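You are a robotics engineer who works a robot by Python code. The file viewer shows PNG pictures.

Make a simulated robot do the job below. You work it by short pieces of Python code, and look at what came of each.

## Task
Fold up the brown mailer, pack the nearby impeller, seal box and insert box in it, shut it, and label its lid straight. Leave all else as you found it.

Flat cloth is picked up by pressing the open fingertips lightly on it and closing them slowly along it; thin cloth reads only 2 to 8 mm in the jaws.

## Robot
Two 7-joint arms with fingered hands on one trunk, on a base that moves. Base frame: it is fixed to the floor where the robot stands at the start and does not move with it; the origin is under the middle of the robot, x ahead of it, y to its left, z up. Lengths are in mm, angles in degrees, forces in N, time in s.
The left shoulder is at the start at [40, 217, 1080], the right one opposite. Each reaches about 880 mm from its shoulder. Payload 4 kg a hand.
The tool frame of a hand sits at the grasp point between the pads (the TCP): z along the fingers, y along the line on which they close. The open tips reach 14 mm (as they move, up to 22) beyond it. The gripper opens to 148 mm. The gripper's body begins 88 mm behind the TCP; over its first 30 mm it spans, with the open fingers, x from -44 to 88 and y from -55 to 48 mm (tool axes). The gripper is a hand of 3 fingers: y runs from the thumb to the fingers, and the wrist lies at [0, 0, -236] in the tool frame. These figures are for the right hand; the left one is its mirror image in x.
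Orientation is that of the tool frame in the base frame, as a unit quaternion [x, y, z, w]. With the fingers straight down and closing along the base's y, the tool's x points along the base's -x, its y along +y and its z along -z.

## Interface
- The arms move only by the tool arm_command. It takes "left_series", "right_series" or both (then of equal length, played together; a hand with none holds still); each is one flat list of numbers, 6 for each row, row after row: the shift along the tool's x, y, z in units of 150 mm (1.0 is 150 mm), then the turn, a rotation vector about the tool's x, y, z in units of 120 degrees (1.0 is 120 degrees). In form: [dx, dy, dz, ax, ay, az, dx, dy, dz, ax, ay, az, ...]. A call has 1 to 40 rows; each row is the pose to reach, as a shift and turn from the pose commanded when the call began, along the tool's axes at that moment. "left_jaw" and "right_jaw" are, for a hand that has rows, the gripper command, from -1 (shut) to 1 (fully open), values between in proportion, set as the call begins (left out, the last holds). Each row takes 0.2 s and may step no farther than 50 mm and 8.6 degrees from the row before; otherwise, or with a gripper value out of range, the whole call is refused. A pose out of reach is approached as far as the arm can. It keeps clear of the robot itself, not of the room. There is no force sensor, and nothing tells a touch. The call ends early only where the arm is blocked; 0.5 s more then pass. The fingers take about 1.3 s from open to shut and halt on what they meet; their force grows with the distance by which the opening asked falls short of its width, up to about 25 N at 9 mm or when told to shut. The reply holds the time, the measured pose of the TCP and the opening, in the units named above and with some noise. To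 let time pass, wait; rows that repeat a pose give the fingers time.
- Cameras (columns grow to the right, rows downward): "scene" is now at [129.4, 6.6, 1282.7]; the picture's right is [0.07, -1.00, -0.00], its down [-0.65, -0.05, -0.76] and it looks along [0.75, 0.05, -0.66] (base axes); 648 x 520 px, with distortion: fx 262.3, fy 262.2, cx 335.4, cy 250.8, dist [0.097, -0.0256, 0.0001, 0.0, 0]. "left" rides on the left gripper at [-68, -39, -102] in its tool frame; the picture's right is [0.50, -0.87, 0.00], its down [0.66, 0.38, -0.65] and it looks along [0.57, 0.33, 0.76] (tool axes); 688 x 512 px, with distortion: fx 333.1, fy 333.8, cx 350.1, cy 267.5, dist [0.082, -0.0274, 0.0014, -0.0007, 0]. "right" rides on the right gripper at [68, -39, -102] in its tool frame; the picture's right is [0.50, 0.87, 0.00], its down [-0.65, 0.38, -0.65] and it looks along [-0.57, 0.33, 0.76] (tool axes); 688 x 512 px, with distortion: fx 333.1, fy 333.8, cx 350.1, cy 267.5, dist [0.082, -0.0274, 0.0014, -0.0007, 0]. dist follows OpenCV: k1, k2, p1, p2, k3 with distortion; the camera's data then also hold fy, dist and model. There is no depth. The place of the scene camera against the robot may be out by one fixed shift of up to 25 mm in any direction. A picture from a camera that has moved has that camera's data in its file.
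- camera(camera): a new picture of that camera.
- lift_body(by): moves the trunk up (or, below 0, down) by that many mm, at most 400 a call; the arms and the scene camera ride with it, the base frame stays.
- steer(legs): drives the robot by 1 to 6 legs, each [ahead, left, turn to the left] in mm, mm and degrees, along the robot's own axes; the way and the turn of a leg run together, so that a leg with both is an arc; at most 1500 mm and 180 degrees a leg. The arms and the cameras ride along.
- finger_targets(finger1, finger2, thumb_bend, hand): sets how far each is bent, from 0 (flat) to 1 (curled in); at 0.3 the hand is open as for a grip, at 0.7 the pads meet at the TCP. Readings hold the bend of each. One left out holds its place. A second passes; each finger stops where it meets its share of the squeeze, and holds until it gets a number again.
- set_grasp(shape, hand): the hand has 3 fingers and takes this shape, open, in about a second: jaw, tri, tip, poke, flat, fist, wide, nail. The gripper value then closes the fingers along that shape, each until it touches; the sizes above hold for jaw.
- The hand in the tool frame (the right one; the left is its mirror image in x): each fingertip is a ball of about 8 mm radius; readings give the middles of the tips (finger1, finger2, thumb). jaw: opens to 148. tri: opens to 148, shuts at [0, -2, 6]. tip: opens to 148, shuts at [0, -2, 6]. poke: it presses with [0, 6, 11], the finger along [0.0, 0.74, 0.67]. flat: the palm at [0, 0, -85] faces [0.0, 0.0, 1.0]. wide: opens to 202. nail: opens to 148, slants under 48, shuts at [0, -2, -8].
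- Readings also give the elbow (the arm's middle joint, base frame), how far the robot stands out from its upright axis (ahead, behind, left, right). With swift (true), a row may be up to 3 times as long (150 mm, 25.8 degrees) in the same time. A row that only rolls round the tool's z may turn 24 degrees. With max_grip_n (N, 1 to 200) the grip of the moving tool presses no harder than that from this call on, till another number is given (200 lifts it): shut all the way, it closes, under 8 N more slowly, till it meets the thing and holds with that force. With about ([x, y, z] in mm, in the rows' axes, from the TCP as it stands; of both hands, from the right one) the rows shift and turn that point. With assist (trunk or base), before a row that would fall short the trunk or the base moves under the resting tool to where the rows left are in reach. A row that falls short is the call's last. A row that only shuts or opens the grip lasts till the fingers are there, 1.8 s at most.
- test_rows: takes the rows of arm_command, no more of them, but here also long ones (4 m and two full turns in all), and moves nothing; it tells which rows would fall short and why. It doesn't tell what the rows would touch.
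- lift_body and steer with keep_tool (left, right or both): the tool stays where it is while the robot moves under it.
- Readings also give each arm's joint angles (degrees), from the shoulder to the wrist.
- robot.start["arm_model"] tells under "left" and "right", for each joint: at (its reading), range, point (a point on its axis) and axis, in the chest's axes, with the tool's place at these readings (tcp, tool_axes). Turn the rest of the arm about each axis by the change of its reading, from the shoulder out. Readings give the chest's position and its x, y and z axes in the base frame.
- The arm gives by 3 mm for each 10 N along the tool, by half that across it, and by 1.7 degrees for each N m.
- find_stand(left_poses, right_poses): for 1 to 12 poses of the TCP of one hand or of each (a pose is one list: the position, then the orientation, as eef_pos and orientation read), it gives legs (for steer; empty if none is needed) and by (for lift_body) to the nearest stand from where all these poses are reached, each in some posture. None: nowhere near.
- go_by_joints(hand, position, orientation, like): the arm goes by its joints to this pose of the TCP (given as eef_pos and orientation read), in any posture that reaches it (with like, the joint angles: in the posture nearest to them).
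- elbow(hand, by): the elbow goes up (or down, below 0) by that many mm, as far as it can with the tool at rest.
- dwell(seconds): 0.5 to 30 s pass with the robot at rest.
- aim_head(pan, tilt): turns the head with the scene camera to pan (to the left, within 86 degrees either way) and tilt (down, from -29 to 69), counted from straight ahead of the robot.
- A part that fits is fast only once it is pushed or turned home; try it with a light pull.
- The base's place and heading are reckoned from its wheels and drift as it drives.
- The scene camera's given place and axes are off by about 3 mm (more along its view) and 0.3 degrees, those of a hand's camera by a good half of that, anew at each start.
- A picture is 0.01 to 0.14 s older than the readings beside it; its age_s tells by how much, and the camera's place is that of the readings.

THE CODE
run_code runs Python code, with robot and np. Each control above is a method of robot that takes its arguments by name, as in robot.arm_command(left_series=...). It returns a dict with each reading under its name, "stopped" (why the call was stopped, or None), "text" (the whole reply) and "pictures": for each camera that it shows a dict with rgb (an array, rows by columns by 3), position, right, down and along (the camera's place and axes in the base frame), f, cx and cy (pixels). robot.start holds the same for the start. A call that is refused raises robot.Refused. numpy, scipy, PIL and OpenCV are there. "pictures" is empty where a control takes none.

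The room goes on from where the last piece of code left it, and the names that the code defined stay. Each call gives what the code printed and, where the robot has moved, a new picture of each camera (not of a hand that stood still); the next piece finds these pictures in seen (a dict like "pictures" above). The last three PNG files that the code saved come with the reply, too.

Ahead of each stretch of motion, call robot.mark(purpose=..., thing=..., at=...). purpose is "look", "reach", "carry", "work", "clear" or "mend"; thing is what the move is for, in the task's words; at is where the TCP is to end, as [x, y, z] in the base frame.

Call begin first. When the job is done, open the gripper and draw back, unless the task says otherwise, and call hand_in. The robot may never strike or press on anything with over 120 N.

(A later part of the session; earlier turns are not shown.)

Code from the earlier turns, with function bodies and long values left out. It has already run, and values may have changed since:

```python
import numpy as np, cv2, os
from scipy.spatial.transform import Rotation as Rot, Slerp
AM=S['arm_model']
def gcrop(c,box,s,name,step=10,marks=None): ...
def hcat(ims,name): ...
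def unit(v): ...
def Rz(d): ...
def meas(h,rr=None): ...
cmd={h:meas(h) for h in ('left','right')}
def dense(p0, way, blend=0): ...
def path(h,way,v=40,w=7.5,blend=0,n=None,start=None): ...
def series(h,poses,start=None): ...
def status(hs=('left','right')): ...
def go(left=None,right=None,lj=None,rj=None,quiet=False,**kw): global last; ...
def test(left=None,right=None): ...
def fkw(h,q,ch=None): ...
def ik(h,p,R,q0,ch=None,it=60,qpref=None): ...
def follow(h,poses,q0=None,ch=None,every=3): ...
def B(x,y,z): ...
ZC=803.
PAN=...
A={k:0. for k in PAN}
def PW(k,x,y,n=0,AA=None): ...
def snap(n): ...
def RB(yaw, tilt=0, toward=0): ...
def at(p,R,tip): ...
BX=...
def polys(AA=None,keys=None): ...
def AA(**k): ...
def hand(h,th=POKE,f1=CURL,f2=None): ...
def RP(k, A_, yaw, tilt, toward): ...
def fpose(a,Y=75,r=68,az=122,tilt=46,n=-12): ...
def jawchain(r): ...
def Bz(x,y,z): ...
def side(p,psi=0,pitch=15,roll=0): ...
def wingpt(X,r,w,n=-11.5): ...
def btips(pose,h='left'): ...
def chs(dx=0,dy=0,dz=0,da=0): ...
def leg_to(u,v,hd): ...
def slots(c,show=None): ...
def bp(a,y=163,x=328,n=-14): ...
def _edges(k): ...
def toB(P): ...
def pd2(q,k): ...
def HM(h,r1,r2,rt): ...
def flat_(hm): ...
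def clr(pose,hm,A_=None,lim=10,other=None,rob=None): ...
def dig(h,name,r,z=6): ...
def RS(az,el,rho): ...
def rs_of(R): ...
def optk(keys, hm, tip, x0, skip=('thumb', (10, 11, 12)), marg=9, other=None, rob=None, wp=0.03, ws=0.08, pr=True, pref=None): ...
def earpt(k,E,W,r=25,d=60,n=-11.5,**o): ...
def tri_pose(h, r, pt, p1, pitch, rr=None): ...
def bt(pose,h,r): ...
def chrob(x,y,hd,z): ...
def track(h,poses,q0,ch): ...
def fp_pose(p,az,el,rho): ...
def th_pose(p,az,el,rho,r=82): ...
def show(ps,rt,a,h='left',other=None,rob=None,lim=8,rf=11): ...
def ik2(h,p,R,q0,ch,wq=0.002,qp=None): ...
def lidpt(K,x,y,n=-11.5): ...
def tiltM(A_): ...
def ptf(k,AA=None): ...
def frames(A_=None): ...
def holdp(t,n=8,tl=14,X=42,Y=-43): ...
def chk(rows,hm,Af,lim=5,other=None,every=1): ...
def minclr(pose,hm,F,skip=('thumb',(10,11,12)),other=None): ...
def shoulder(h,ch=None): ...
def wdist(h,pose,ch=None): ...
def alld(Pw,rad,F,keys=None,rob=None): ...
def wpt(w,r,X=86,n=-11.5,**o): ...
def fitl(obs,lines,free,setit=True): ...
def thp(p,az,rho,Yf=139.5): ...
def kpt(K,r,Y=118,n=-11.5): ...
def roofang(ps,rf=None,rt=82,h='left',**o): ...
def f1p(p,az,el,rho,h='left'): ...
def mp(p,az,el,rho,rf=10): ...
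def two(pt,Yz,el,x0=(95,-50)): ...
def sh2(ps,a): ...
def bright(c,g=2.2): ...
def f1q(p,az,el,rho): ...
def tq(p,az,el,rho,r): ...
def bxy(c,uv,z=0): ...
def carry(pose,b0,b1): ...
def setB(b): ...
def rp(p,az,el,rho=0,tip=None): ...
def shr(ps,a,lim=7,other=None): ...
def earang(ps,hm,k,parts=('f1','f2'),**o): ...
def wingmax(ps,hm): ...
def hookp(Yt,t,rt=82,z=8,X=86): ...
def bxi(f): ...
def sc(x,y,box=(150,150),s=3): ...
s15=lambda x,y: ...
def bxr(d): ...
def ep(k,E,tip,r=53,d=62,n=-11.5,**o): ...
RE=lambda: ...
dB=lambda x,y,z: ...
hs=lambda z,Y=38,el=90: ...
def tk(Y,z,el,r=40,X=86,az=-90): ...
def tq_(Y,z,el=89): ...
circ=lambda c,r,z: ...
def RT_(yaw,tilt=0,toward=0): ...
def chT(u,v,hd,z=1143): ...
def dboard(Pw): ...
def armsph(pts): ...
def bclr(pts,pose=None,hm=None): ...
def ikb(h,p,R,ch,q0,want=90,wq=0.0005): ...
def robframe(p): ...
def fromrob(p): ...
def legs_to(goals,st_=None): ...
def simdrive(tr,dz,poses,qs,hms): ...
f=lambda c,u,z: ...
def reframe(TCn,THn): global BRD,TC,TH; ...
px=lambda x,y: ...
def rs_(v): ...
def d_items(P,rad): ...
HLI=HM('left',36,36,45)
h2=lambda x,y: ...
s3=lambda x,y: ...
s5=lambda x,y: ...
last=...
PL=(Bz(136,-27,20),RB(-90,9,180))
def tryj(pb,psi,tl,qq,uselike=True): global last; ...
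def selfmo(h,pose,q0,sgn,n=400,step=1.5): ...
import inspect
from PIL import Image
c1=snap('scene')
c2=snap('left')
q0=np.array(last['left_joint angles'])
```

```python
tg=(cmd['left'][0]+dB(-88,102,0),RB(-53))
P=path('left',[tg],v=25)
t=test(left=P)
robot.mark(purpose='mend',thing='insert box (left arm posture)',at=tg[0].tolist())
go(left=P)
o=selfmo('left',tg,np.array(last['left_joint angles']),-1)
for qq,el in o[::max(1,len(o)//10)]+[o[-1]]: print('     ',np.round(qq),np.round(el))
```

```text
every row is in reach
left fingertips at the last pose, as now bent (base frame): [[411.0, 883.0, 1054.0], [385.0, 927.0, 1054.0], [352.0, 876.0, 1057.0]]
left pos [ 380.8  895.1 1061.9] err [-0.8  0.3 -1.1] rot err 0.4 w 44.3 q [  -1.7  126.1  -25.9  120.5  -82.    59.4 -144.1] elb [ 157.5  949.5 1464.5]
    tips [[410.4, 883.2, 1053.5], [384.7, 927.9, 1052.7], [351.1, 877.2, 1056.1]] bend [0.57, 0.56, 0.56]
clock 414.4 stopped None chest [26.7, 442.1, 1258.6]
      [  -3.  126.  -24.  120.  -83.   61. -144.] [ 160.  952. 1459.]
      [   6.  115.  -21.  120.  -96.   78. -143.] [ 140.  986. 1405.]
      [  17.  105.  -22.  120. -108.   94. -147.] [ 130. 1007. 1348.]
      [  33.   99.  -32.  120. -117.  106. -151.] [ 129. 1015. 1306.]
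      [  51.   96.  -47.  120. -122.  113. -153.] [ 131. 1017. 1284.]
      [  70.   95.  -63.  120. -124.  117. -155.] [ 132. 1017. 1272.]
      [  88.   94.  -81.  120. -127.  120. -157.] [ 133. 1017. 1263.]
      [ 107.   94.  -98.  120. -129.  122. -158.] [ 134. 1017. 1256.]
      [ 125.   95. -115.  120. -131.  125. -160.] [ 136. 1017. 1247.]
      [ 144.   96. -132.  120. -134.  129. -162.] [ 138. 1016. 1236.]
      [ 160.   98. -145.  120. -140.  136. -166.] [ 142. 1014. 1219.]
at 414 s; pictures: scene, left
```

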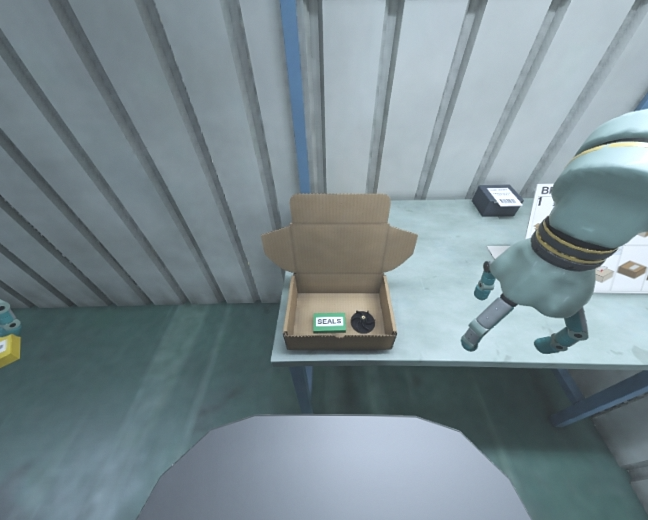

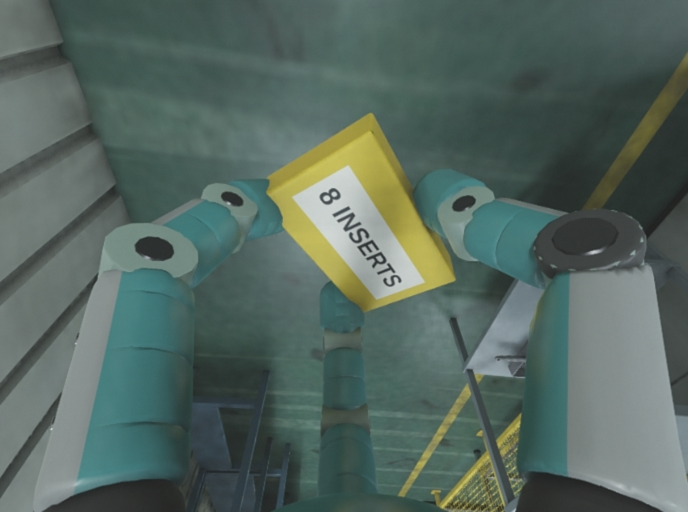

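```python
print(toB(PL[0]))
for q1w in (55,70,85,100):
    qq=min(o,key=lambda x:abs(x[0][0]-q1w)); print('start',np.round(qq[0]),np.round(qq[1]))
    way=[(Bz(-20,330,250),RB(-60)),(Bz(30,120,200),RB(-80,4,180)),(Bz(120,-27,110),RB(-90,9,180))]
    P=path('left',way,v=35,blend=60)
    follow('left',P,qq[0],every=3)
```

```text
[136. -27.  20.]
start [  55.   96.  -50.  120. -122.  114. -154.] [ 131. 1017. 1282.]
0 [ 394.   863.5 1061.3] q [  55.   90.  -47.  122. -127.  119. -152.] e 0 0 elb [ 160. 1013. 1262.] wr [ 394.  864. 1297.]
3 [ 431.2  769.5 1056. ] q [  62.   71.  -49.  124. -141.  136. -148.] e 0 0 elb [ 259.  974. 1211.] wr [ 431.  770. 1292.]
6 [ 458.2  673.2 1043. ] q [  68.   55.  -56.  123. -148.  141. -144.] e 0 0 elb [ 339.  910. 1186.] wr [ 455.  673. 1279.]
9 [ 472.   575.5 1020.4] q [  69.   40.  -63.  120. -154.  140. -142.] e 0 0 elb [ 393.  832. 1167.] wr [ 461.  576. 1256.]
12 [493.5 481.9 990. ] q [  69.   26.  -69.  110. -159.  135. -143.] e 0 0 elb [ 424.  748. 1149.] wr [ 474.  483. 1225.]
15 [531.6 400.1 944.2] q [  68.   13.  -73.   93. -162.  125. -146.] e 0 0 elb [ 430.  668. 1131.] wr [ 502.  403. 1178.]
17 [557.8 346.4 913. ] q [  67.    4.  -74.   77. -163.  116. -150.] e 0 0 elb [ 424.  611. 1122.] wr [ 521.  350. 1146.]
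start [  70.   95.  -63.  120. -124.  117. -155.] [ 132. 1017. 1272.]
0 [ 394.   863.5 1061.3] q [  70.   90.  -63.  122. -127.  119. -151.] e 0 0 elb [ 160. 1013. 1262.] wr [ 394.  864. 1297.]
3 [ 431.2  769.5 1056. ] q [  73.   73.  -63.  124. -133.  127. -143.] e 0 0 elb [ 255.  978. 1234.] wr [ 431.  770. 1292.]
6 [ 458.2  673.2 1043. ] q [  75.   57.  -66.  123. -139.  130. -136.] e 0 0 elb [ 337.  917. 1212.] wr [ 455.  673. 1279.]
9 [ 472.   575.5 1020.4] q [  75.   42.  -71.  120. -145.  130. -134.] e 0 0 elb [ 395.  840. 1193.] wr [ 461.  576. 1256.]
12 [493.5 481.9 990. ] q [  74.   27.  -76.  110. -150.  125. -135.] e 0 0 elb [ 429.  755. 1176.] wr [ 474.  483. 1225.]
15 [531.6 400.1 944.2] q [  72.   14.  -79.   93. -154.  117. -140.] e 0 0 elb [ 437.  673. 1153.] wr [ 502.  403. 1178.]
17 [557.8 346.4 913. ] q [  70.    5.  -80.   77. -155.  110. -144.] e 0 0 elb [ 431.  614. 1140.] wr [ 521.  350. 1146.]
start [  85.   94.  -78.  120. -126.  119. -156.] [ 133. 1017. 1265.]
0 [ 394.   863.5 1061.3] q [  85.   90.  -78.  122. -126.  119. -151.] e 0 0 elb [ 160. 1013. 1263.] wr [ 394.  864. 1297.]
3 [ 431.2  769.5 1056. ] q [  85.   75.  -78.  124. -128.  120. -138.] e 0 0 elb [ 252.  981. 1255.] wr [ 431.  770. 1292.]
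6 [ 458.2  673.2 1043. ] q [  84.   59.  -78.  123. -131.  120. -130.] e 0 0 elb [ 335.  923. 1242.] wr [ 455.  673. 1279.]
9 [ 472.   575.5 1020.4] q [  82.   43.  -81.  120. -135.  118. -126.] e 0 0 elb [ 397.  846. 1226.] wr [ 461.  576. 1256.]
12 [493.5 481.9 990. ] q [  81.   28.  -84.  110. -140.  115. -127.] e 0 0 elb [ 434.  759. 1208.] wr [ 474.  483. 1225.]
15 [531.6 400.1 944.2] q [  78.   15.  -87.   93. -144.  108. -132.] e 0 0 elb [ 445.  676. 1183.] wr [ 502.  403. 1178.]
17 [557.8 346.4 913. ] q [  75.    5.  -88.   77. -145.  102. -138.] e 0 0 elb [ 439.  616. 1167.] wr [ 521.  350. 1146.]
start [ 100.   94.  -92.  120. -128.  121. -158.] [ 134. 1017. 1258.]
0 [ 394.   863.5 1061.3] q [ 100.   90.  -93.  122. -126.  119. -151.] e 0 0 elb [ 160. 1013. 1263.] wr [ 394.  864. 1297.]
3 [ 431.2  769.5 1056. ] q [  98.   75.  -93.  124. -123.  114. -135.] e 0 0 elb [ 250.  982. 1275.] wr [ 431.  770. 1292.]
6 [ 458.2  673.2 1043. ] q [  94.   59.  -92.  123. -123.  110. -125.] e 0 0 elb [ 333.  925. 1274.] wr [ 455.  673. 1279.]
9 [ 472.   575.5 1020.4] q [  91.   43.  -92.  120. -127.  107. -120.] e 0 0 elb [ 398.  848. 1262.] wr [ 461.  576. 1256.]
12 [493.5 481.9 990. ] q [  88.   28.  -94.  110. -131.  104. -120.] e 0 0 elb [ 437.  760. 1244.] wr [ 474.  483. 1225.]
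15 [531.6 400.1 944.2] q [  84.   15.  -96.   93. -134.   98. -126.] e 0 0 elb [ 450.  674. 1216.] wr [ 502.  403. 1178.]
17 [557.8 346.4 913. ] q [  81.    5.  -97.   77. -134.   93. -132.] e 0 0 elb [ 446.  614. 1196.] wr [ 521.  350. 1146.]
at 414 s; pictures: none, as the robot has not moved
```

```python
robot.mark(purpose='mend',thing='insert box (left arm posture)',at=cmd['left'][0].tolist())
try:
    last=robot.elbow(hand='left',by=-199)
    print(last['text'][:600]); status(['left'])
except robot.Refused as e: print('refused',e)
```

```text
clock: 417.3
left_eef_pos: [381.1, 895.2, 1062.0]
left_orientation: [0.491, 0.871, -0.001, -0.001]
left_gripper_width: 44.3
left_shape: fingers
left_bend: [0.57, 0.56, 0.56]
left_fingertips: [[-25.5, 19.1, 8.6], [26.1, 20.4, 9.0], [0.2, -34.7, 5.8]]
left_joint angles: [80.9, 95.4, -73.8, 120.4, -125.3, 117.7, -156.2]
left_elbow: [128.9, 1013.9, 1270.8]
right_eef_pos: [325.4, 168.3, 1090.0]
right_orientation: [-0.666, 0.746, 0.001, -0.001]
right_gripper_width: 94.9
right_shape: jaw
right_bend: [0.45, 0.45, 0.44]
right_fingertips: [[46.4, 26.8, 6.0], [-46.6, 26.9, 5.9], [0.2, -54.3, 5.5]]
right_
left pos [ 381.1  895.2 1062. ] err [-0.5  0.4 -1. ] rot err 0.4 w 44.3 q [  80.9   95.4  -73.8  120.4 -125.3  117.7 -156.2] elb [ 128.9 1013.9 1270.8]
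    tips [[410.6, 883.3, 1053.3], [385.0, 928.1, 1053.0], [351.3, 877.4, 1056.3]] bend [0.57, 0.56, 0.56]
clock 417.3 stopped None chest [26.8, 442.1, 1258.8]
at 417 s; pictures: scene
```

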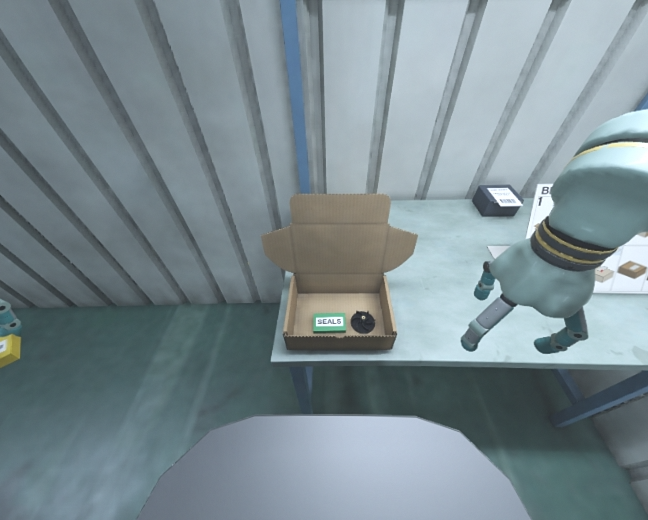

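```python
print(PAN['lid'],PAN['DL'],PAN['tuck'],PAN['K'],PAN['F'])
PA=(PL[0]+dB(-12,0,75),PL[1])
way=[(Bz(-20,330,240),RB(-60)),(Bz(45,90,185),RB(-82,6,180)),(Bz(112,-20,135),RB(-90,9,180)),PA]
P=path('left',way,v=38,blend=50)
t=test(left=P+[PL])
follow('left',P,every=3)
chk(P+[PL],HLI,A,lim=15,other=(cmd['right'],HM('right',54,54,54)))
```

```text
('K', (256, 0.0), (0, -1), [(256, 118.32), (422, 118.32), (422, -118.32), (256, -118.32)]) ('lid', (0, 118.32), (1, 0), [(258, 118.32), (262, 136.068), (277, 157.76), (300, 177.48), (330, 193.256), (388, 193.256), (412, 120.292)]) ('lid', (422, 0.0), (0, -1), [(422, 114.376), (485, 111.41799999999999), (502, 96.628), (502, -96.628), (485, -111.41799999999999), (422, -114.376)]) ('base', (171.5, 0.0), (0, -1), [(171.5, 124.729), (256, 124.729), (256, -124.729), (171.5, -124.729)]) ('base', (0, 0.0), (0, 1), [(0, 124.729), (-82.992, 124.729), (-82.992, 9.86), (-73.112, 0.0), (-82.992, -9.86), (-82.992, -124.729), (0, -124.729)])
every row is in reach
left fingertips at the last pose, as now bent (base frame): [[591.0, 318.0, 817.0], [597.0, 369.0, 817.0], [540.0, 348.0, 812.0]]
0 [ 395.   860.9 1059.2] q [  81.   89.  -74.  122. -126.  119. -151.] e 0 0 elb [ 163. 1012. 1262.] wr [ 395.  861. 1295.]
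3 [ 435.2  759.2 1047.9] q [  81.   73.  -74.  124. -130.  121. -138.] e 0 0 elb [ 262.  975. 1246.] wr [ 435.  759. 1284.]
6 [ 463.   654.7 1029.4] q [  80.   55.  -76.  122. -134.  121. -129.] e 0 0 elb [ 348.  909. 1227.] wr [ 457.  654. 1265.]
9 [ 481.   548.9 1005.7] q [  79.   39.  -80.  118. -140.  119. -127.] e 0 0 elb [ 409.  821. 1209.] wr [ 464.  550. 1241.]
12 [506.6 446.2 977.2] q [  79.   22.  -84.  105. -144.  115. -130.] e 0 0 elb [ 440.  725. 1194.] wr [ 480.  449. 1211.]
15 [550.5 358.4 929.5] q [  75.    8.  -86.   82. -147.  106. -138.] e 0 0 elb [ 442.  631. 1170.] wr [ 515.  362. 1162.]
16 [561.8 346.  898. ] q [  73.    5.  -87.   75. -148.  102. -140.] e 0 0 elb [ 435.  613. 1152.] wr [ 525.  350. 1131.]
  17 thumb12-base -1, thumb12-table 2, f112-base 9, f18-K 7, f14-lid 13, f112-table 12, f212-base 9, f28-K 7, f24-lid 13, f212-table 12, palm1-lid 13, load0-base -2, load0-table 1
at 417 s; pictures: scene
```

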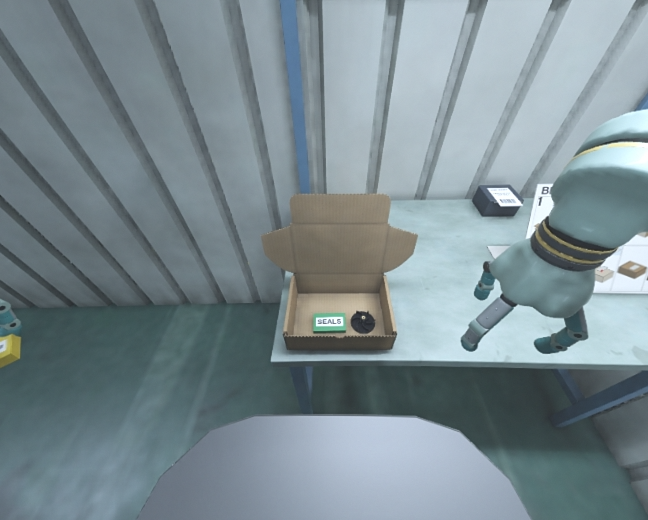

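```python
robot.mark(purpose='carry',thing='insert box',at=PL[0].tolist())
go(left=P)
print(last['left_fingertips'])
```

```text
left pos [562.3 346.  898. ] err [ 0.5 -0.   0. ] rot err 0.1 w 44.2 q [  75.1    5.9  -90.8   77.6 -143.    98.5 -135.5] elb [ 442.1  619.5 1165.2]
    tips [[580.0, 318.7, 892.6], [586.3, 369.9, 892.2], [529.1, 349.4, 886.8]] bend [0.57, 0.56, 0.56]
clock 422.0 stopped None chest [28.4, 439.5, 1260.6]
[[-25.5, 19.1, 8.6], [26.1, 20.4, 9.0], [0.2, -34.7, 5.8]]
at 422 s; pictures: scene, left
```

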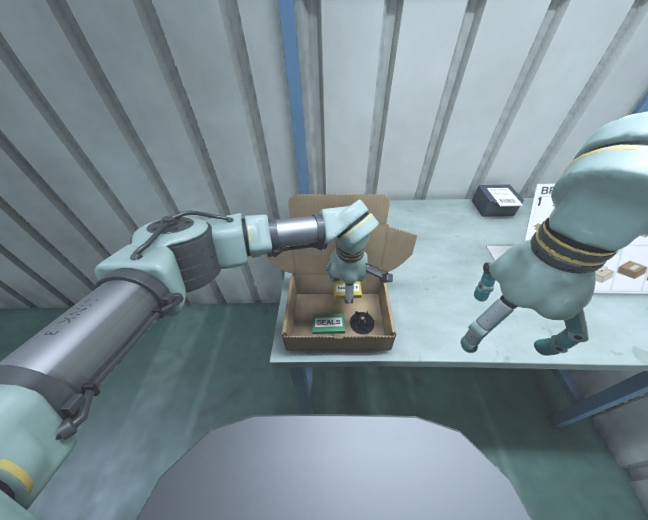

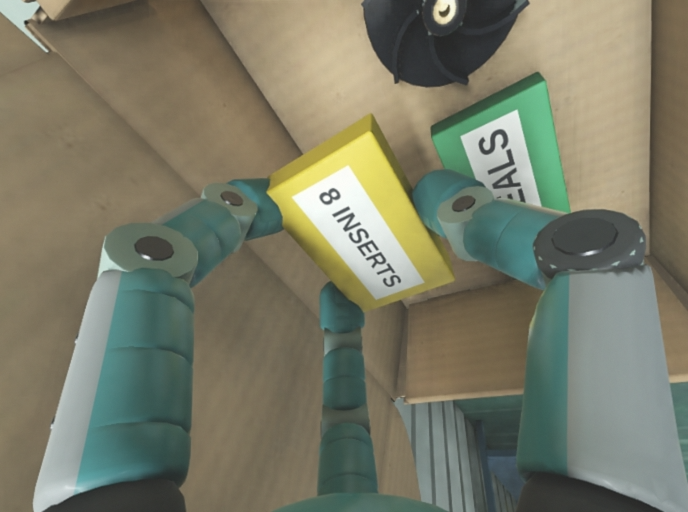

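```python
c=seen['left']
ax=Rz(BX['a'])@np.array([1.,0,0])
mk=polys(A,['base','K','F','IL','IR','lid'])+[(circ(Bz(72,-65,0),33.5,ZC+3),(0,255,0)),(np.array([Bz(x,y,12.5) for x,y in[(42,-16),(93,-16),(93,69),(42,69),(42,-16)]]),(0,255,0)),(np.array([Bz(x,y,0) for x,y in[(106,-62.5),(152,-62.5),(152,8.5),(106,8.5),(106,-62.5)]]),(255,0,255)),(circ(Bz(97,-27,0),9,ZC+9),(255,255,0))]
gcrop(c,(0,0,688,512),2,'/tmp/a.png',step=20,marks=mk)
```

```text
at 422 s; pictures: a.png
```

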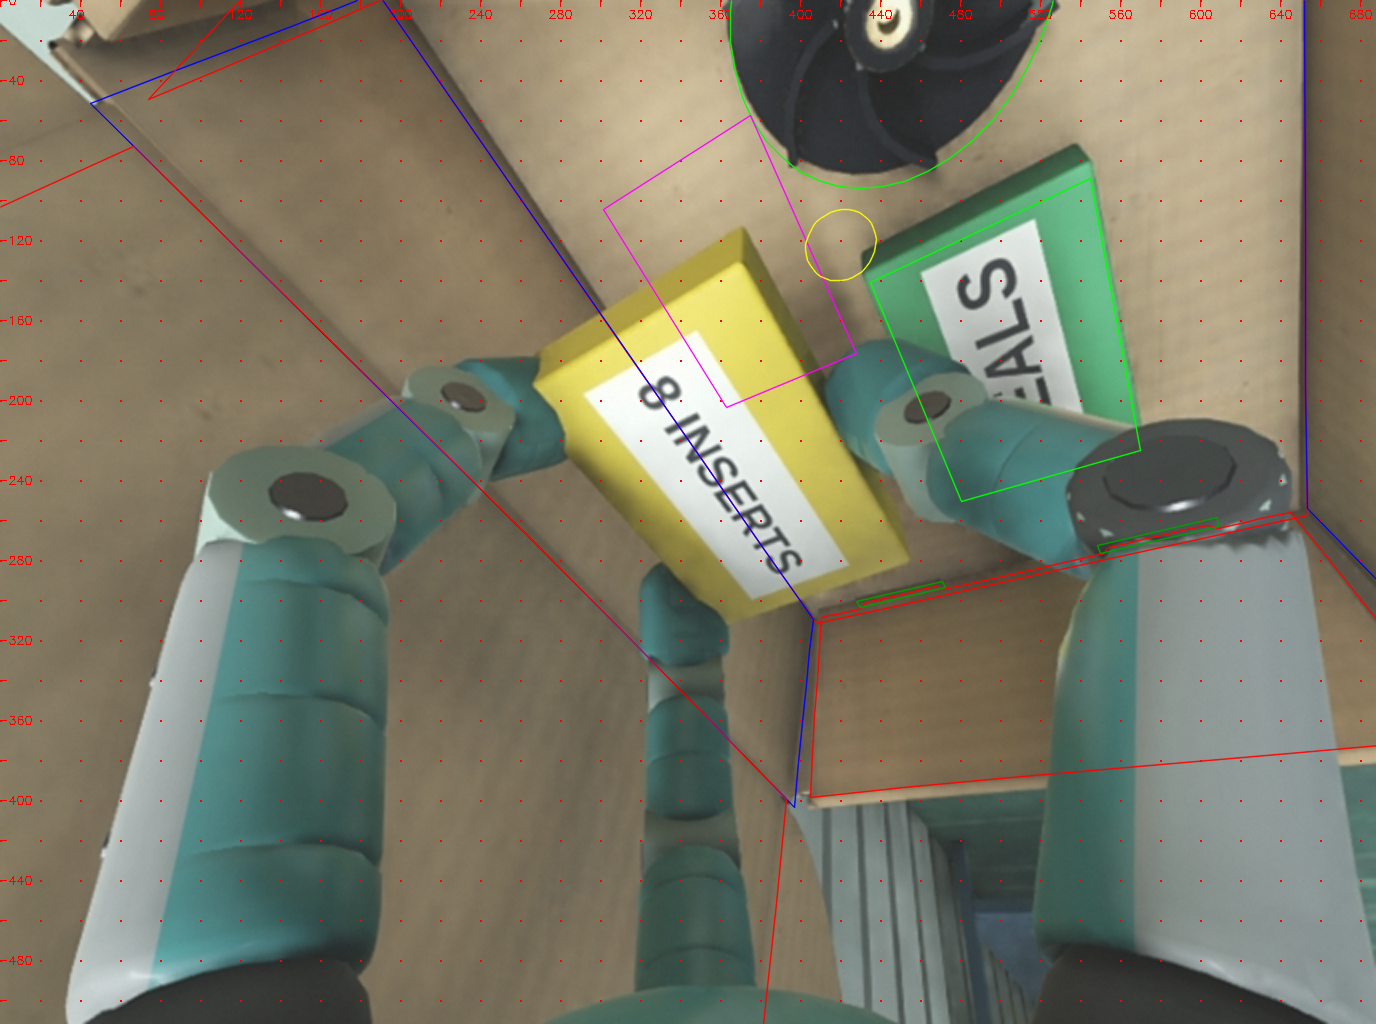

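```python
for tl in (9,11,13):
    for dx in (0,-2):
        ps=(Bz(136+dx+(tl-9)*0.2,-29,21.5+(tl-9)*0.5),RB(-90,tl,180))
        print(tl,dx,clr(ps,HM('left',45,45,42),A,lim=9),'| th',np.round(toB(ps[0]+ps[1]@[0,-42,6])), '|',clr(ps,HLI,A,lim=3))
```

```text
9 0 thumb12-base 1, thumb12-table 4, f18-K 3, f28-K 3 | th [ 95. -29.   9.] | thumb12-base 1, load0-base -1, load0-table 2
9 -2 thumb12-base 1, thumb12-table 4, f18-K 5, f28-K 5 | th [ 93. -29.   9.] | thumb12-base 1, load0-base -1, load0-table 2
11 0 thumb12-base 1, thumb12-table 4, f18-K 4, f28-K 4 | th [ 96. -29.   9.] | thumb12-base 0, load0-base -1, load0-table 2
11 -2 thumb12-base 1, thumb12-table 4, f18-K 6, f28-K 6 | th [ 94. -29.   9.] | thumb12-base 0, load0-base -1, load0-table 2
13 0 thumb12-base 0, thumb12-table 3, f111-K 4, f211-K 4 | th [ 97. -29.   8.] | thumb12-base -0, thumb12-table 3, load4-base -0, load4-table 3
13 -2 thumb12-base 0, thumb12-table 3, f111-K 6, f211-K 6 | th [ 95. -29.   8.] | thumb12-base -0, thumb12-table 3, load4-base -0, load4-table 3
at 422 s; pictures: none, as the robot has not moved
```

```python
PL=(Bz(136,-29,22.5),RB(-90,10,180))
rows=[(Bz(130,-28,68),RB(-90,9.5,180)),(Bz(135,-29,44),RB(-90,10,180)),(Bz(136,-29,30),PL[1]),(Bz(136,-29,25),PL[1]),PL]
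robot.mark(purpose='carry',thing='insert box',at=PL[0].tolist())
go(left=rows); print(last['left_fingertips']); print(toB(meas('left')[0]))
```

```text
left pos [574.3 341.3 825.7] err [ 0.7 -1.6  0.2] rot err 0.1 w 44.2 q [  69.6    2.7  -94.6   67.3 -142.7   87.8 -134.7] elb [ 426.6  600.2 1131.9]
    tips [[592.0, 313.9, 820.6], [598.4, 365.1, 820.3], [541.3, 344.7, 814.0]] bend [0.57, 0.56, 0.56]
clock 423.5 stopped None chest [29.2, 440.0, 1258.5]
[[-25.5, 19.1, 8.6], [26.1, 20.4, 9.0], [0.2, -34.7, 5.8]]
[136.9 -30.5  22.7]
at 423 s; pictures: scene, left
```

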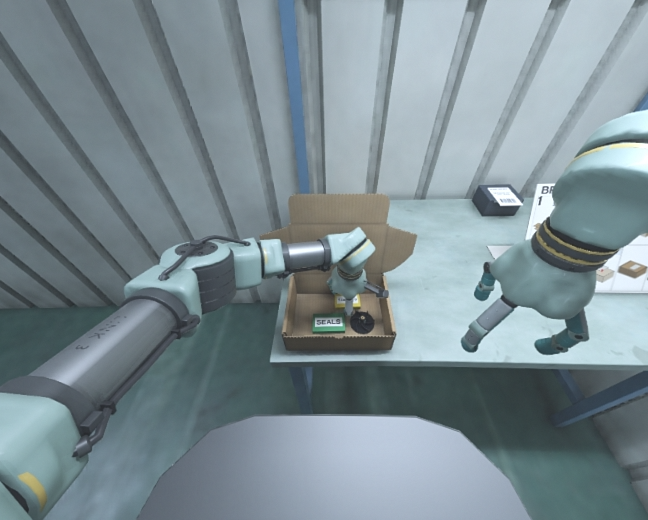

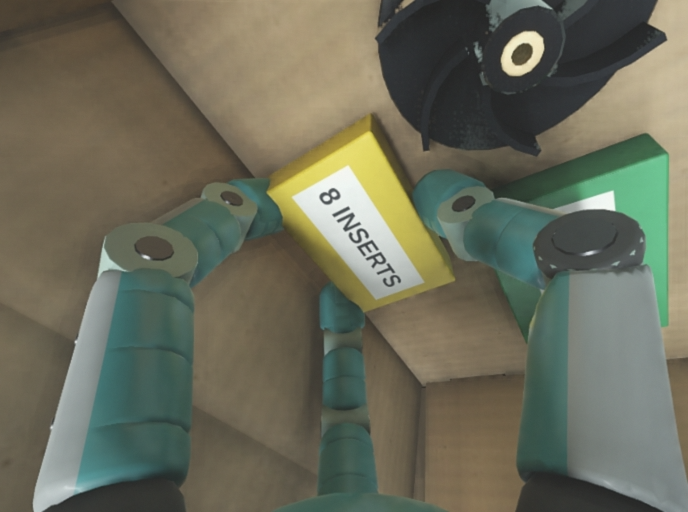

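```python
robot.mark(purpose='clear',thing='insert box',at=(PL[0]+dB(-15,0,100)).tolist())
last=robot.finger_targets(hand='left',finger1=0.505,finger2=0.505,thumb_bend=0.515)
status(['left']); print(last['left_fingertips'])
c=snap('left'); gcrop(c,(150,50,600,420),2.5,'/tmp/a.png',step=20)
```

```text
left pos [573.8 341.5 826.2] err [ 0.2 -1.4  0.7] rot err 0.1 w 61.4 q [  69.6    2.8  -94.6   67.6 -142.8   87.8 -134.5] elb [ 427.5  600.6 1131.7]
    tips [[596.9, 303.2, 821.8], [604.2, 373.7, 822.0], [532.5, 345.3, 813.0]] bend [0.5, 0.5, 0.52]
clock 424.8 stopped None chest [29.2, 440.0, 1258.5]
[[-35.8, 25.6, 9.0], [35.0, 26.0, 8.8], [-0.2, -43.1, 5.8]]
at 425 s; pictures: scene, left, a.png
```

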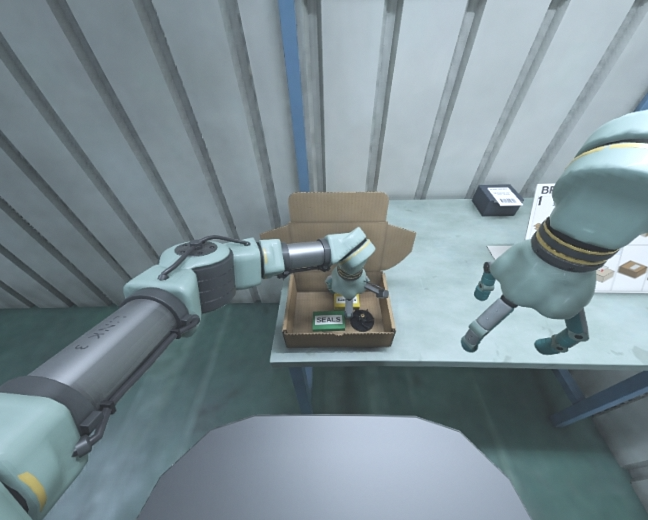

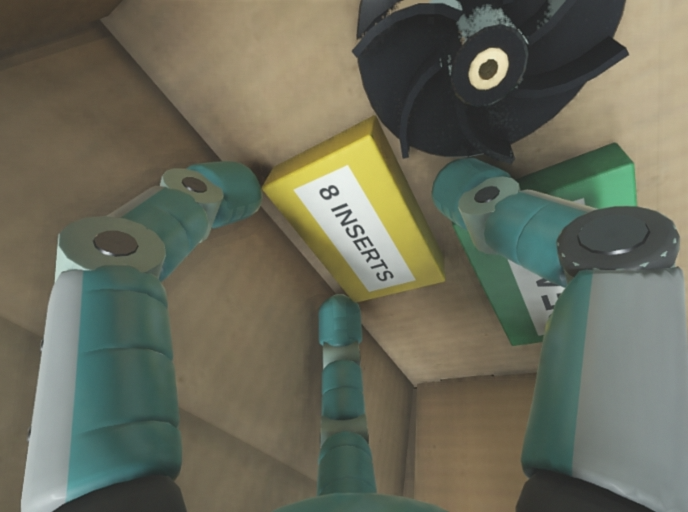

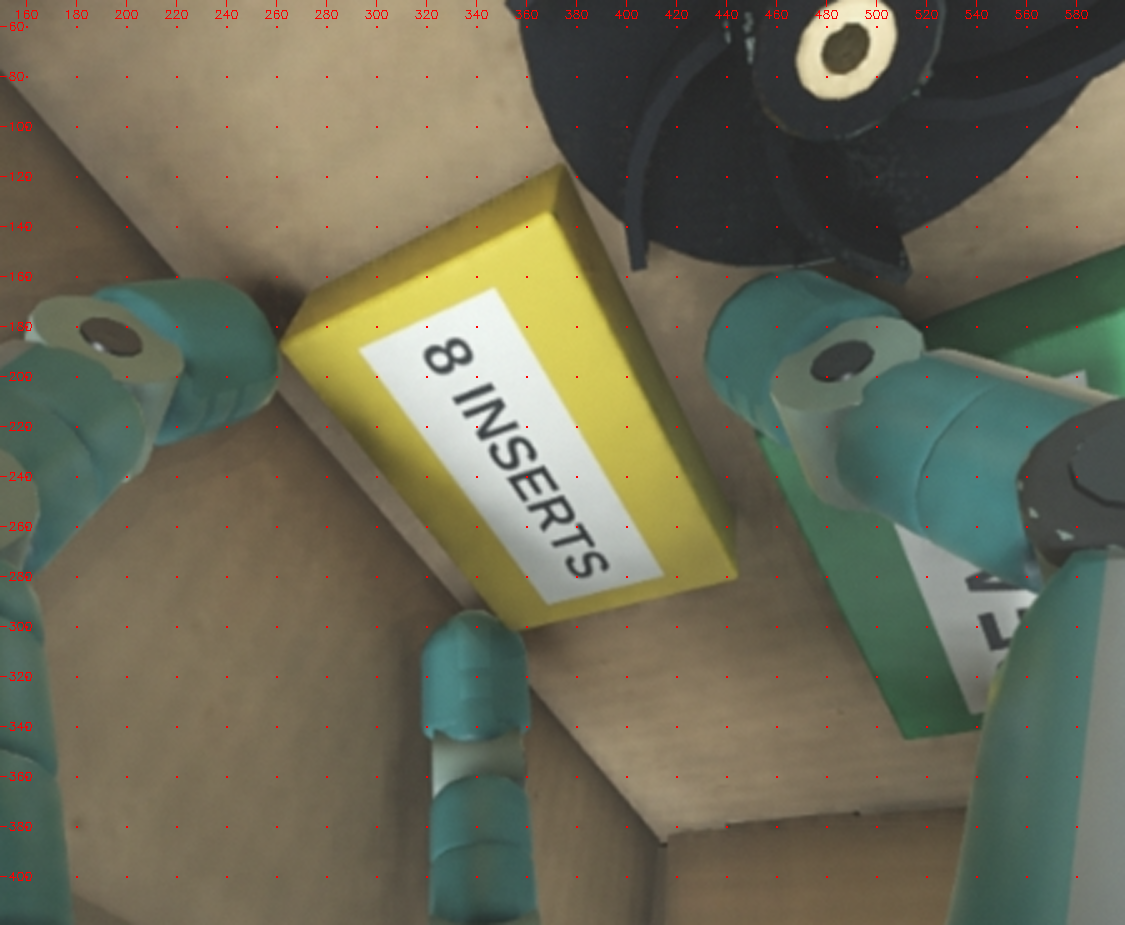

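```python
cl=snap('left'); cs=snap('scene')
print(bxy(cl,(103,20),0),bxy(cl,(416,386),0))
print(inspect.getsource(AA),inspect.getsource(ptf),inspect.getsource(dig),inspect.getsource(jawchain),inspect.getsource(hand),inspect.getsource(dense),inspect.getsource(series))
a=gcrop(cl,(60,0,180,80),6,None,step=10); b=gcrop(cl,(370,340,490,420),6,None,step=10); hcat([a,b],'/tmp/a.png')
gcrop(cs,(250,180,430,360),6,'/tmp/b.png',step=10,marks=polys(A,['lid','DL','DR','tuck','F']))
```

```text
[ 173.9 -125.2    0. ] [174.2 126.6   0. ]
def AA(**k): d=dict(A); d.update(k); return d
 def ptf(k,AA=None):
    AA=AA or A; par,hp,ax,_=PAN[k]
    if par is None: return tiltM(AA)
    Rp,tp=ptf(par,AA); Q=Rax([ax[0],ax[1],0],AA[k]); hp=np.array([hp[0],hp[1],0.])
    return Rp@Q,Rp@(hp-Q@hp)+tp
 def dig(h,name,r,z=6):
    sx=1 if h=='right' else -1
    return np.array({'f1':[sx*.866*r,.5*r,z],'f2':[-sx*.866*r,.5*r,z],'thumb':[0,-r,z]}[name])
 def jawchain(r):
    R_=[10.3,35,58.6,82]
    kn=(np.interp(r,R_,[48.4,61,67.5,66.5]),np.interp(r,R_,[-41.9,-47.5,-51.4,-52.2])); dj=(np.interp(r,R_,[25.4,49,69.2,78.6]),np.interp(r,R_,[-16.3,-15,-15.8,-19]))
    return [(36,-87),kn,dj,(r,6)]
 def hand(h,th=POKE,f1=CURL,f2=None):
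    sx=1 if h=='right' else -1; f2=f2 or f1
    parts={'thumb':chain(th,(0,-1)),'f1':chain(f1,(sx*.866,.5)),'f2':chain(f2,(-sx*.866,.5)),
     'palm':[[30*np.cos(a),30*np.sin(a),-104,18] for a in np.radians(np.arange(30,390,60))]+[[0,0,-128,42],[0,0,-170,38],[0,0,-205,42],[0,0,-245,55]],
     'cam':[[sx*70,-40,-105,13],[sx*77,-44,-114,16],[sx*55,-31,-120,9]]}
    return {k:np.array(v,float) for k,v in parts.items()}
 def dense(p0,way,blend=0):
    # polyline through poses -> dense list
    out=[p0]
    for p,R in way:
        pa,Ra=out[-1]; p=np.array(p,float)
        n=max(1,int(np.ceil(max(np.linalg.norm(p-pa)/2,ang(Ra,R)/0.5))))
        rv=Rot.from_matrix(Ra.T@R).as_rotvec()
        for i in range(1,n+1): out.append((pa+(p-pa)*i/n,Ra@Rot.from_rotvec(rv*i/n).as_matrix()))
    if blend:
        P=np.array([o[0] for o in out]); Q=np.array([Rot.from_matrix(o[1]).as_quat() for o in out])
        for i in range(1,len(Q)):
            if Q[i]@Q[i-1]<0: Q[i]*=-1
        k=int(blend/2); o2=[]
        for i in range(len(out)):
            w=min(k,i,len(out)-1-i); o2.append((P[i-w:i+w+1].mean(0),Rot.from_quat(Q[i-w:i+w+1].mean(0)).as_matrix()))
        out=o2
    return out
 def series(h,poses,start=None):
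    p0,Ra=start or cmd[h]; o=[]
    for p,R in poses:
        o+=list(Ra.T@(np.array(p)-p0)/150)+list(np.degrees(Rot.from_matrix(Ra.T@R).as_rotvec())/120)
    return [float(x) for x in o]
at 425 s; pictures: a.png, b.png
```

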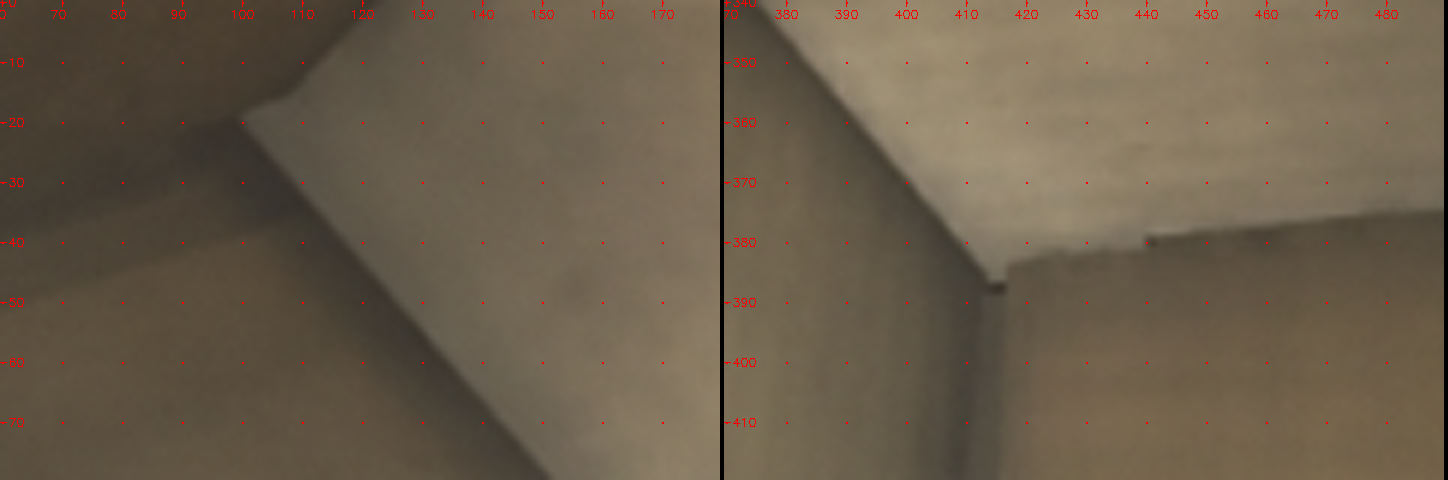

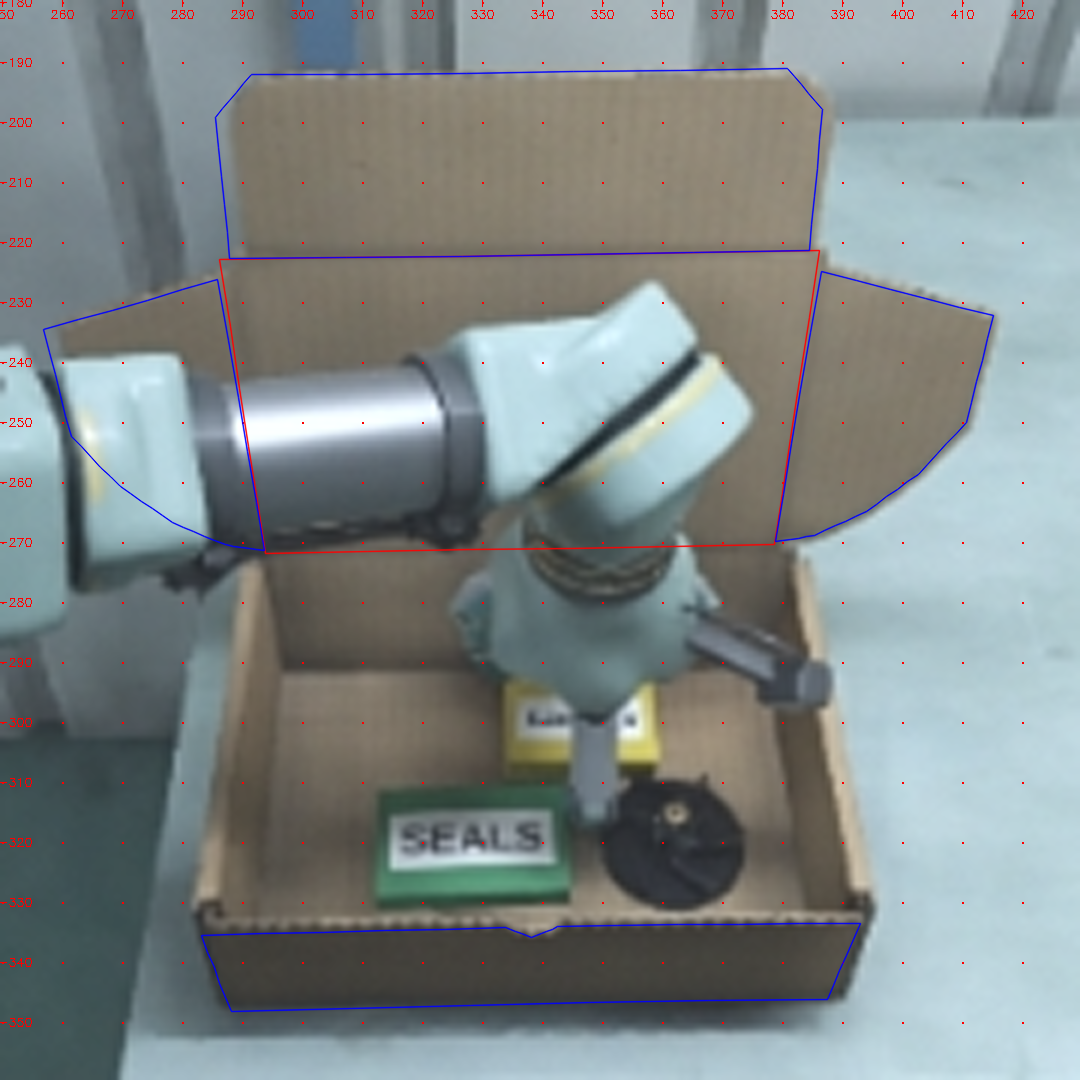

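```python
BX['o']=B(3,0,0)
def flp(h,al,ph,s=120,d=57,t_d=10,t_out=0,n=-1.5,lagyaw=0):
    # al: lid angle above closed; ph: flap fold; t_d: wrist lean along flap's d; t_out: wrist lean to the flap's outer side
    k='DL' if h=='left' else 'DR'; sy=1 if h=='left' else -1
    a=AA(lid=180-A['K']-al,DL=ph,DR=ph); Rk,_=ptf(k,a); Rk=Rz(BX['a'])@Rk
    P=PW(k,256+s,sy*(118.32+d),n,a)
    es=Rk[:,0]; ed=sy*Rk[:,1]; en=Rk[:,2]   # along s, along d, inner normal
    z=-unit(es+np.tan(np.radians(t_d))*ed-np.tan(np.radians(t_out))*en); y=unit(en-z*(en@z)); R=np.stack([np.cross(y,z),y,z],1)
    R=R@Rz(lagyaw)
    return at(P,R,[0,-2,6]),a
HS={h:HM(h,10.3,10.3,10.3) for h in('left','right')}
seq=[(94,0,8,0),(90,10,8,0),(90,30,8,0),(90,60,8,3),(88,80,8,6),(85,95,8,10),(75,96,6,10),(60,96,5,10),(50,96,5,10),(42,96,5,10)]
qs={'left':np.array([75,10,-90,70,-140,90,40.]),'right':np.array([75,10,-90,70,-140,90,65.])}
for al,ph,td,to in seq:
    pl,a=flp('left',al,ph,t_d=td,t_out=to); pr,_=flp('right',al,ph,t_d=td,t_out=to)
    print(al,ph)
    for h,p,o in(('left',pl,(pr,HS['right'])),('right',pr,(pl,HS['left']))):
        q,e,an,pts=ik(h,*p,qs[h]); qs[h]=q
        print('   ',h,np.round(toB(p[0])),'q',np.round(q),'e %.0f'%e,'wd %.0f'%wdist(h,p),'wr',np.round(toB(pts[5])),'elb',np.round(toB(pts[3])),clr(p,HS[h],a,lim=8,other=o))
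```

```text
94 0
    left [186. 176. 210.] q [  88.   26.  -89.   63. -117.  106.    5.] e 0 wd 581 wr [202. 209. 443.] elb [-35. 358. 446.] thumb12-DL -1, f112-DL -2, f212-DL -2
    right [ 186. -176.  210.] q [  90.   25.  -93.   59. -112.  104.    0.] e 0 wd 590 wr [ 202. -209.  443.] elb [ -47. -335.  455.] thumb12-DR -1, f112-DR -2, f212-DR -2
90 10
    left [167. 175. 210.] q [  86.   32.  -86.   78. -121.  102.   25.] e 0 wd 541 wr [161. 208. 444.] elb [-49. 391. 438.] thumb12-DL -1, f112-DL -2, f212-DL -2
    right [ 167. -175.  210.] q [  89.   31.  -90.   75. -117.  100.   21.] e 0 wd 549 wr [ 161. -207.  444.] elb [ -64. -372.  448.] thumb12-DR -1, f112-DR -2, f212-DR -2
90 30
    left [148. 168. 210.] q [  84.   34.  -83.   87. -127.  104.   52.] e 0 wd 512 wr [132. 197. 444.] elb [-56. 403. 428.] thumb12-DL -1, f112-DL -2, f212-DL -2
    right [ 148. -168.  210.] q [  87.   34.  -87.   84. -122.  100.   48.] e 0 wd 520 wr [ 132. -196.  444.] elb [ -73. -387.  441.] thumb12-DR -1, f112-DR -2, f212-DR -2
90 60
    left [127. 147. 210.] q [  81.   33.  -78.   94. -133.  108.   86.] e 0 wd 487 wr [105. 174. 443.] elb [-56. 400. 412.] thumb12-DL -1, f112-DL -2, f212-DL -2
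    right [ 127. -147.  210.] q [  84.   34.  -83.   92. -128.  103.   84.] e 0 wd 494 wr [ 105. -174.  443.] elb [ -74. -388.  426.] thumb12-DR -1, f112-DR -2, f212-DR -2
88 80
    left [116. 128. 208.] q [  77.   33.  -74.  100. -140.  110.  110.] e 0 wd 465 wr [ 80. 158. 439.] elb [-58. 397. 394.] thumb12-DL -1, f112-DL -2, f212-DL -2
    right [ 116. -128.  208.] q [  81.   34.  -79.   98. -134.  104.  108.] e 0 wd 470 wr [  80. -158.  439.] elb [ -76. -388.  409.] thumb12-DR -1, f112-DR -2, f212-DR -2
85 95
    left [109. 114. 205.] q [  73.   33.  -70.  106. -146.  110.  128.] e 0 wd 440 wr [ 53. 151. 431.] elb [-63. 398. 372.] thumb12-DL -1, f111-DL -3, f211-DL -3
    right [ 109. -114.  205.] q [  76.   35.  -75.  105. -140.  104.  128.] e 0 wd 445 wr [  53. -151.  431.] elb [ -83. -392.  388.] thumb12-DR -1, f111-DR -3, f211-DR -3
75 96
    left [ 89. 113. 191.] q [  69.   35.  -72.  117. -156.  107.  137.] e 0 wd 392 wr [  2. 151. 407.] elb [-77. 413. 354.] thumb12-DL -1, f111-DL -3, f211-DL -3
    right [  89. -113.  191.] q [  72.   38.  -76.  117. -151.  101.  137.] e 0 wd 396 wr [   2. -151.  407.] elb [ -99. -409.  370.] thumb12-DR -1, f111-DR -3, f211-DR -3
60 96
    left [ 65. 113. 165.] q [  65.   43.  -72.  123. -156.   94.  137.] e 30 wd 333 wr [-20. 191. 380.] elb [-109.  453.  342.] thumb12-DL -1, f111-DL -3, f211-DL -3
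    right [  65. -113.  165.] q [  68.   46.  -77.  122. -151.   86.  137.] e 30 wd 336 wr [ -22. -192.  380.] elb [-134. -447.  360.] thumb12-DR -1, f111-DR -3, f211-DR -3
50 96
    left [ 52. 113. 144.] q [  61.   48.  -72.  124. -156.   82.  137.] e 52 wd 314 wr [-30. 220. 358.] elb [-135.  478.  335.] thumb12-DL -1, f111-DL -3, f211-DL -3
    right [  52. -113.  144.] q [  64.   51.  -77.  123. -151.   74.  137.] e 52 wd 315 wr [ -34. -223.  357.] elb [-163. -471.  352.] thumb12-DR -1, f111-DR -3, f211-DR -3
42 96
    left [ 45. 113. 126.] q [  56.   52.  -72.  124. -156.   69.  137.] e 65 wd 315 wr [-39. 247. 331.] elb [-162.  498.  327.] thumb12-DL -1, f111-DL -3, f211-DL -3, palm9-trunk 7
    right [  45. -113.  126.] q [  54.   57.  -72.  123. -151.   58.  137.] e 63 wd 316 wr [ -52. -261.  318.] elb [-207. -494.  331.] thumb12-DR -1, f111-DR -3, f211-DR -3, palm9-trunk 20
at 425 s; pictures: none, as the robot has not moved
```

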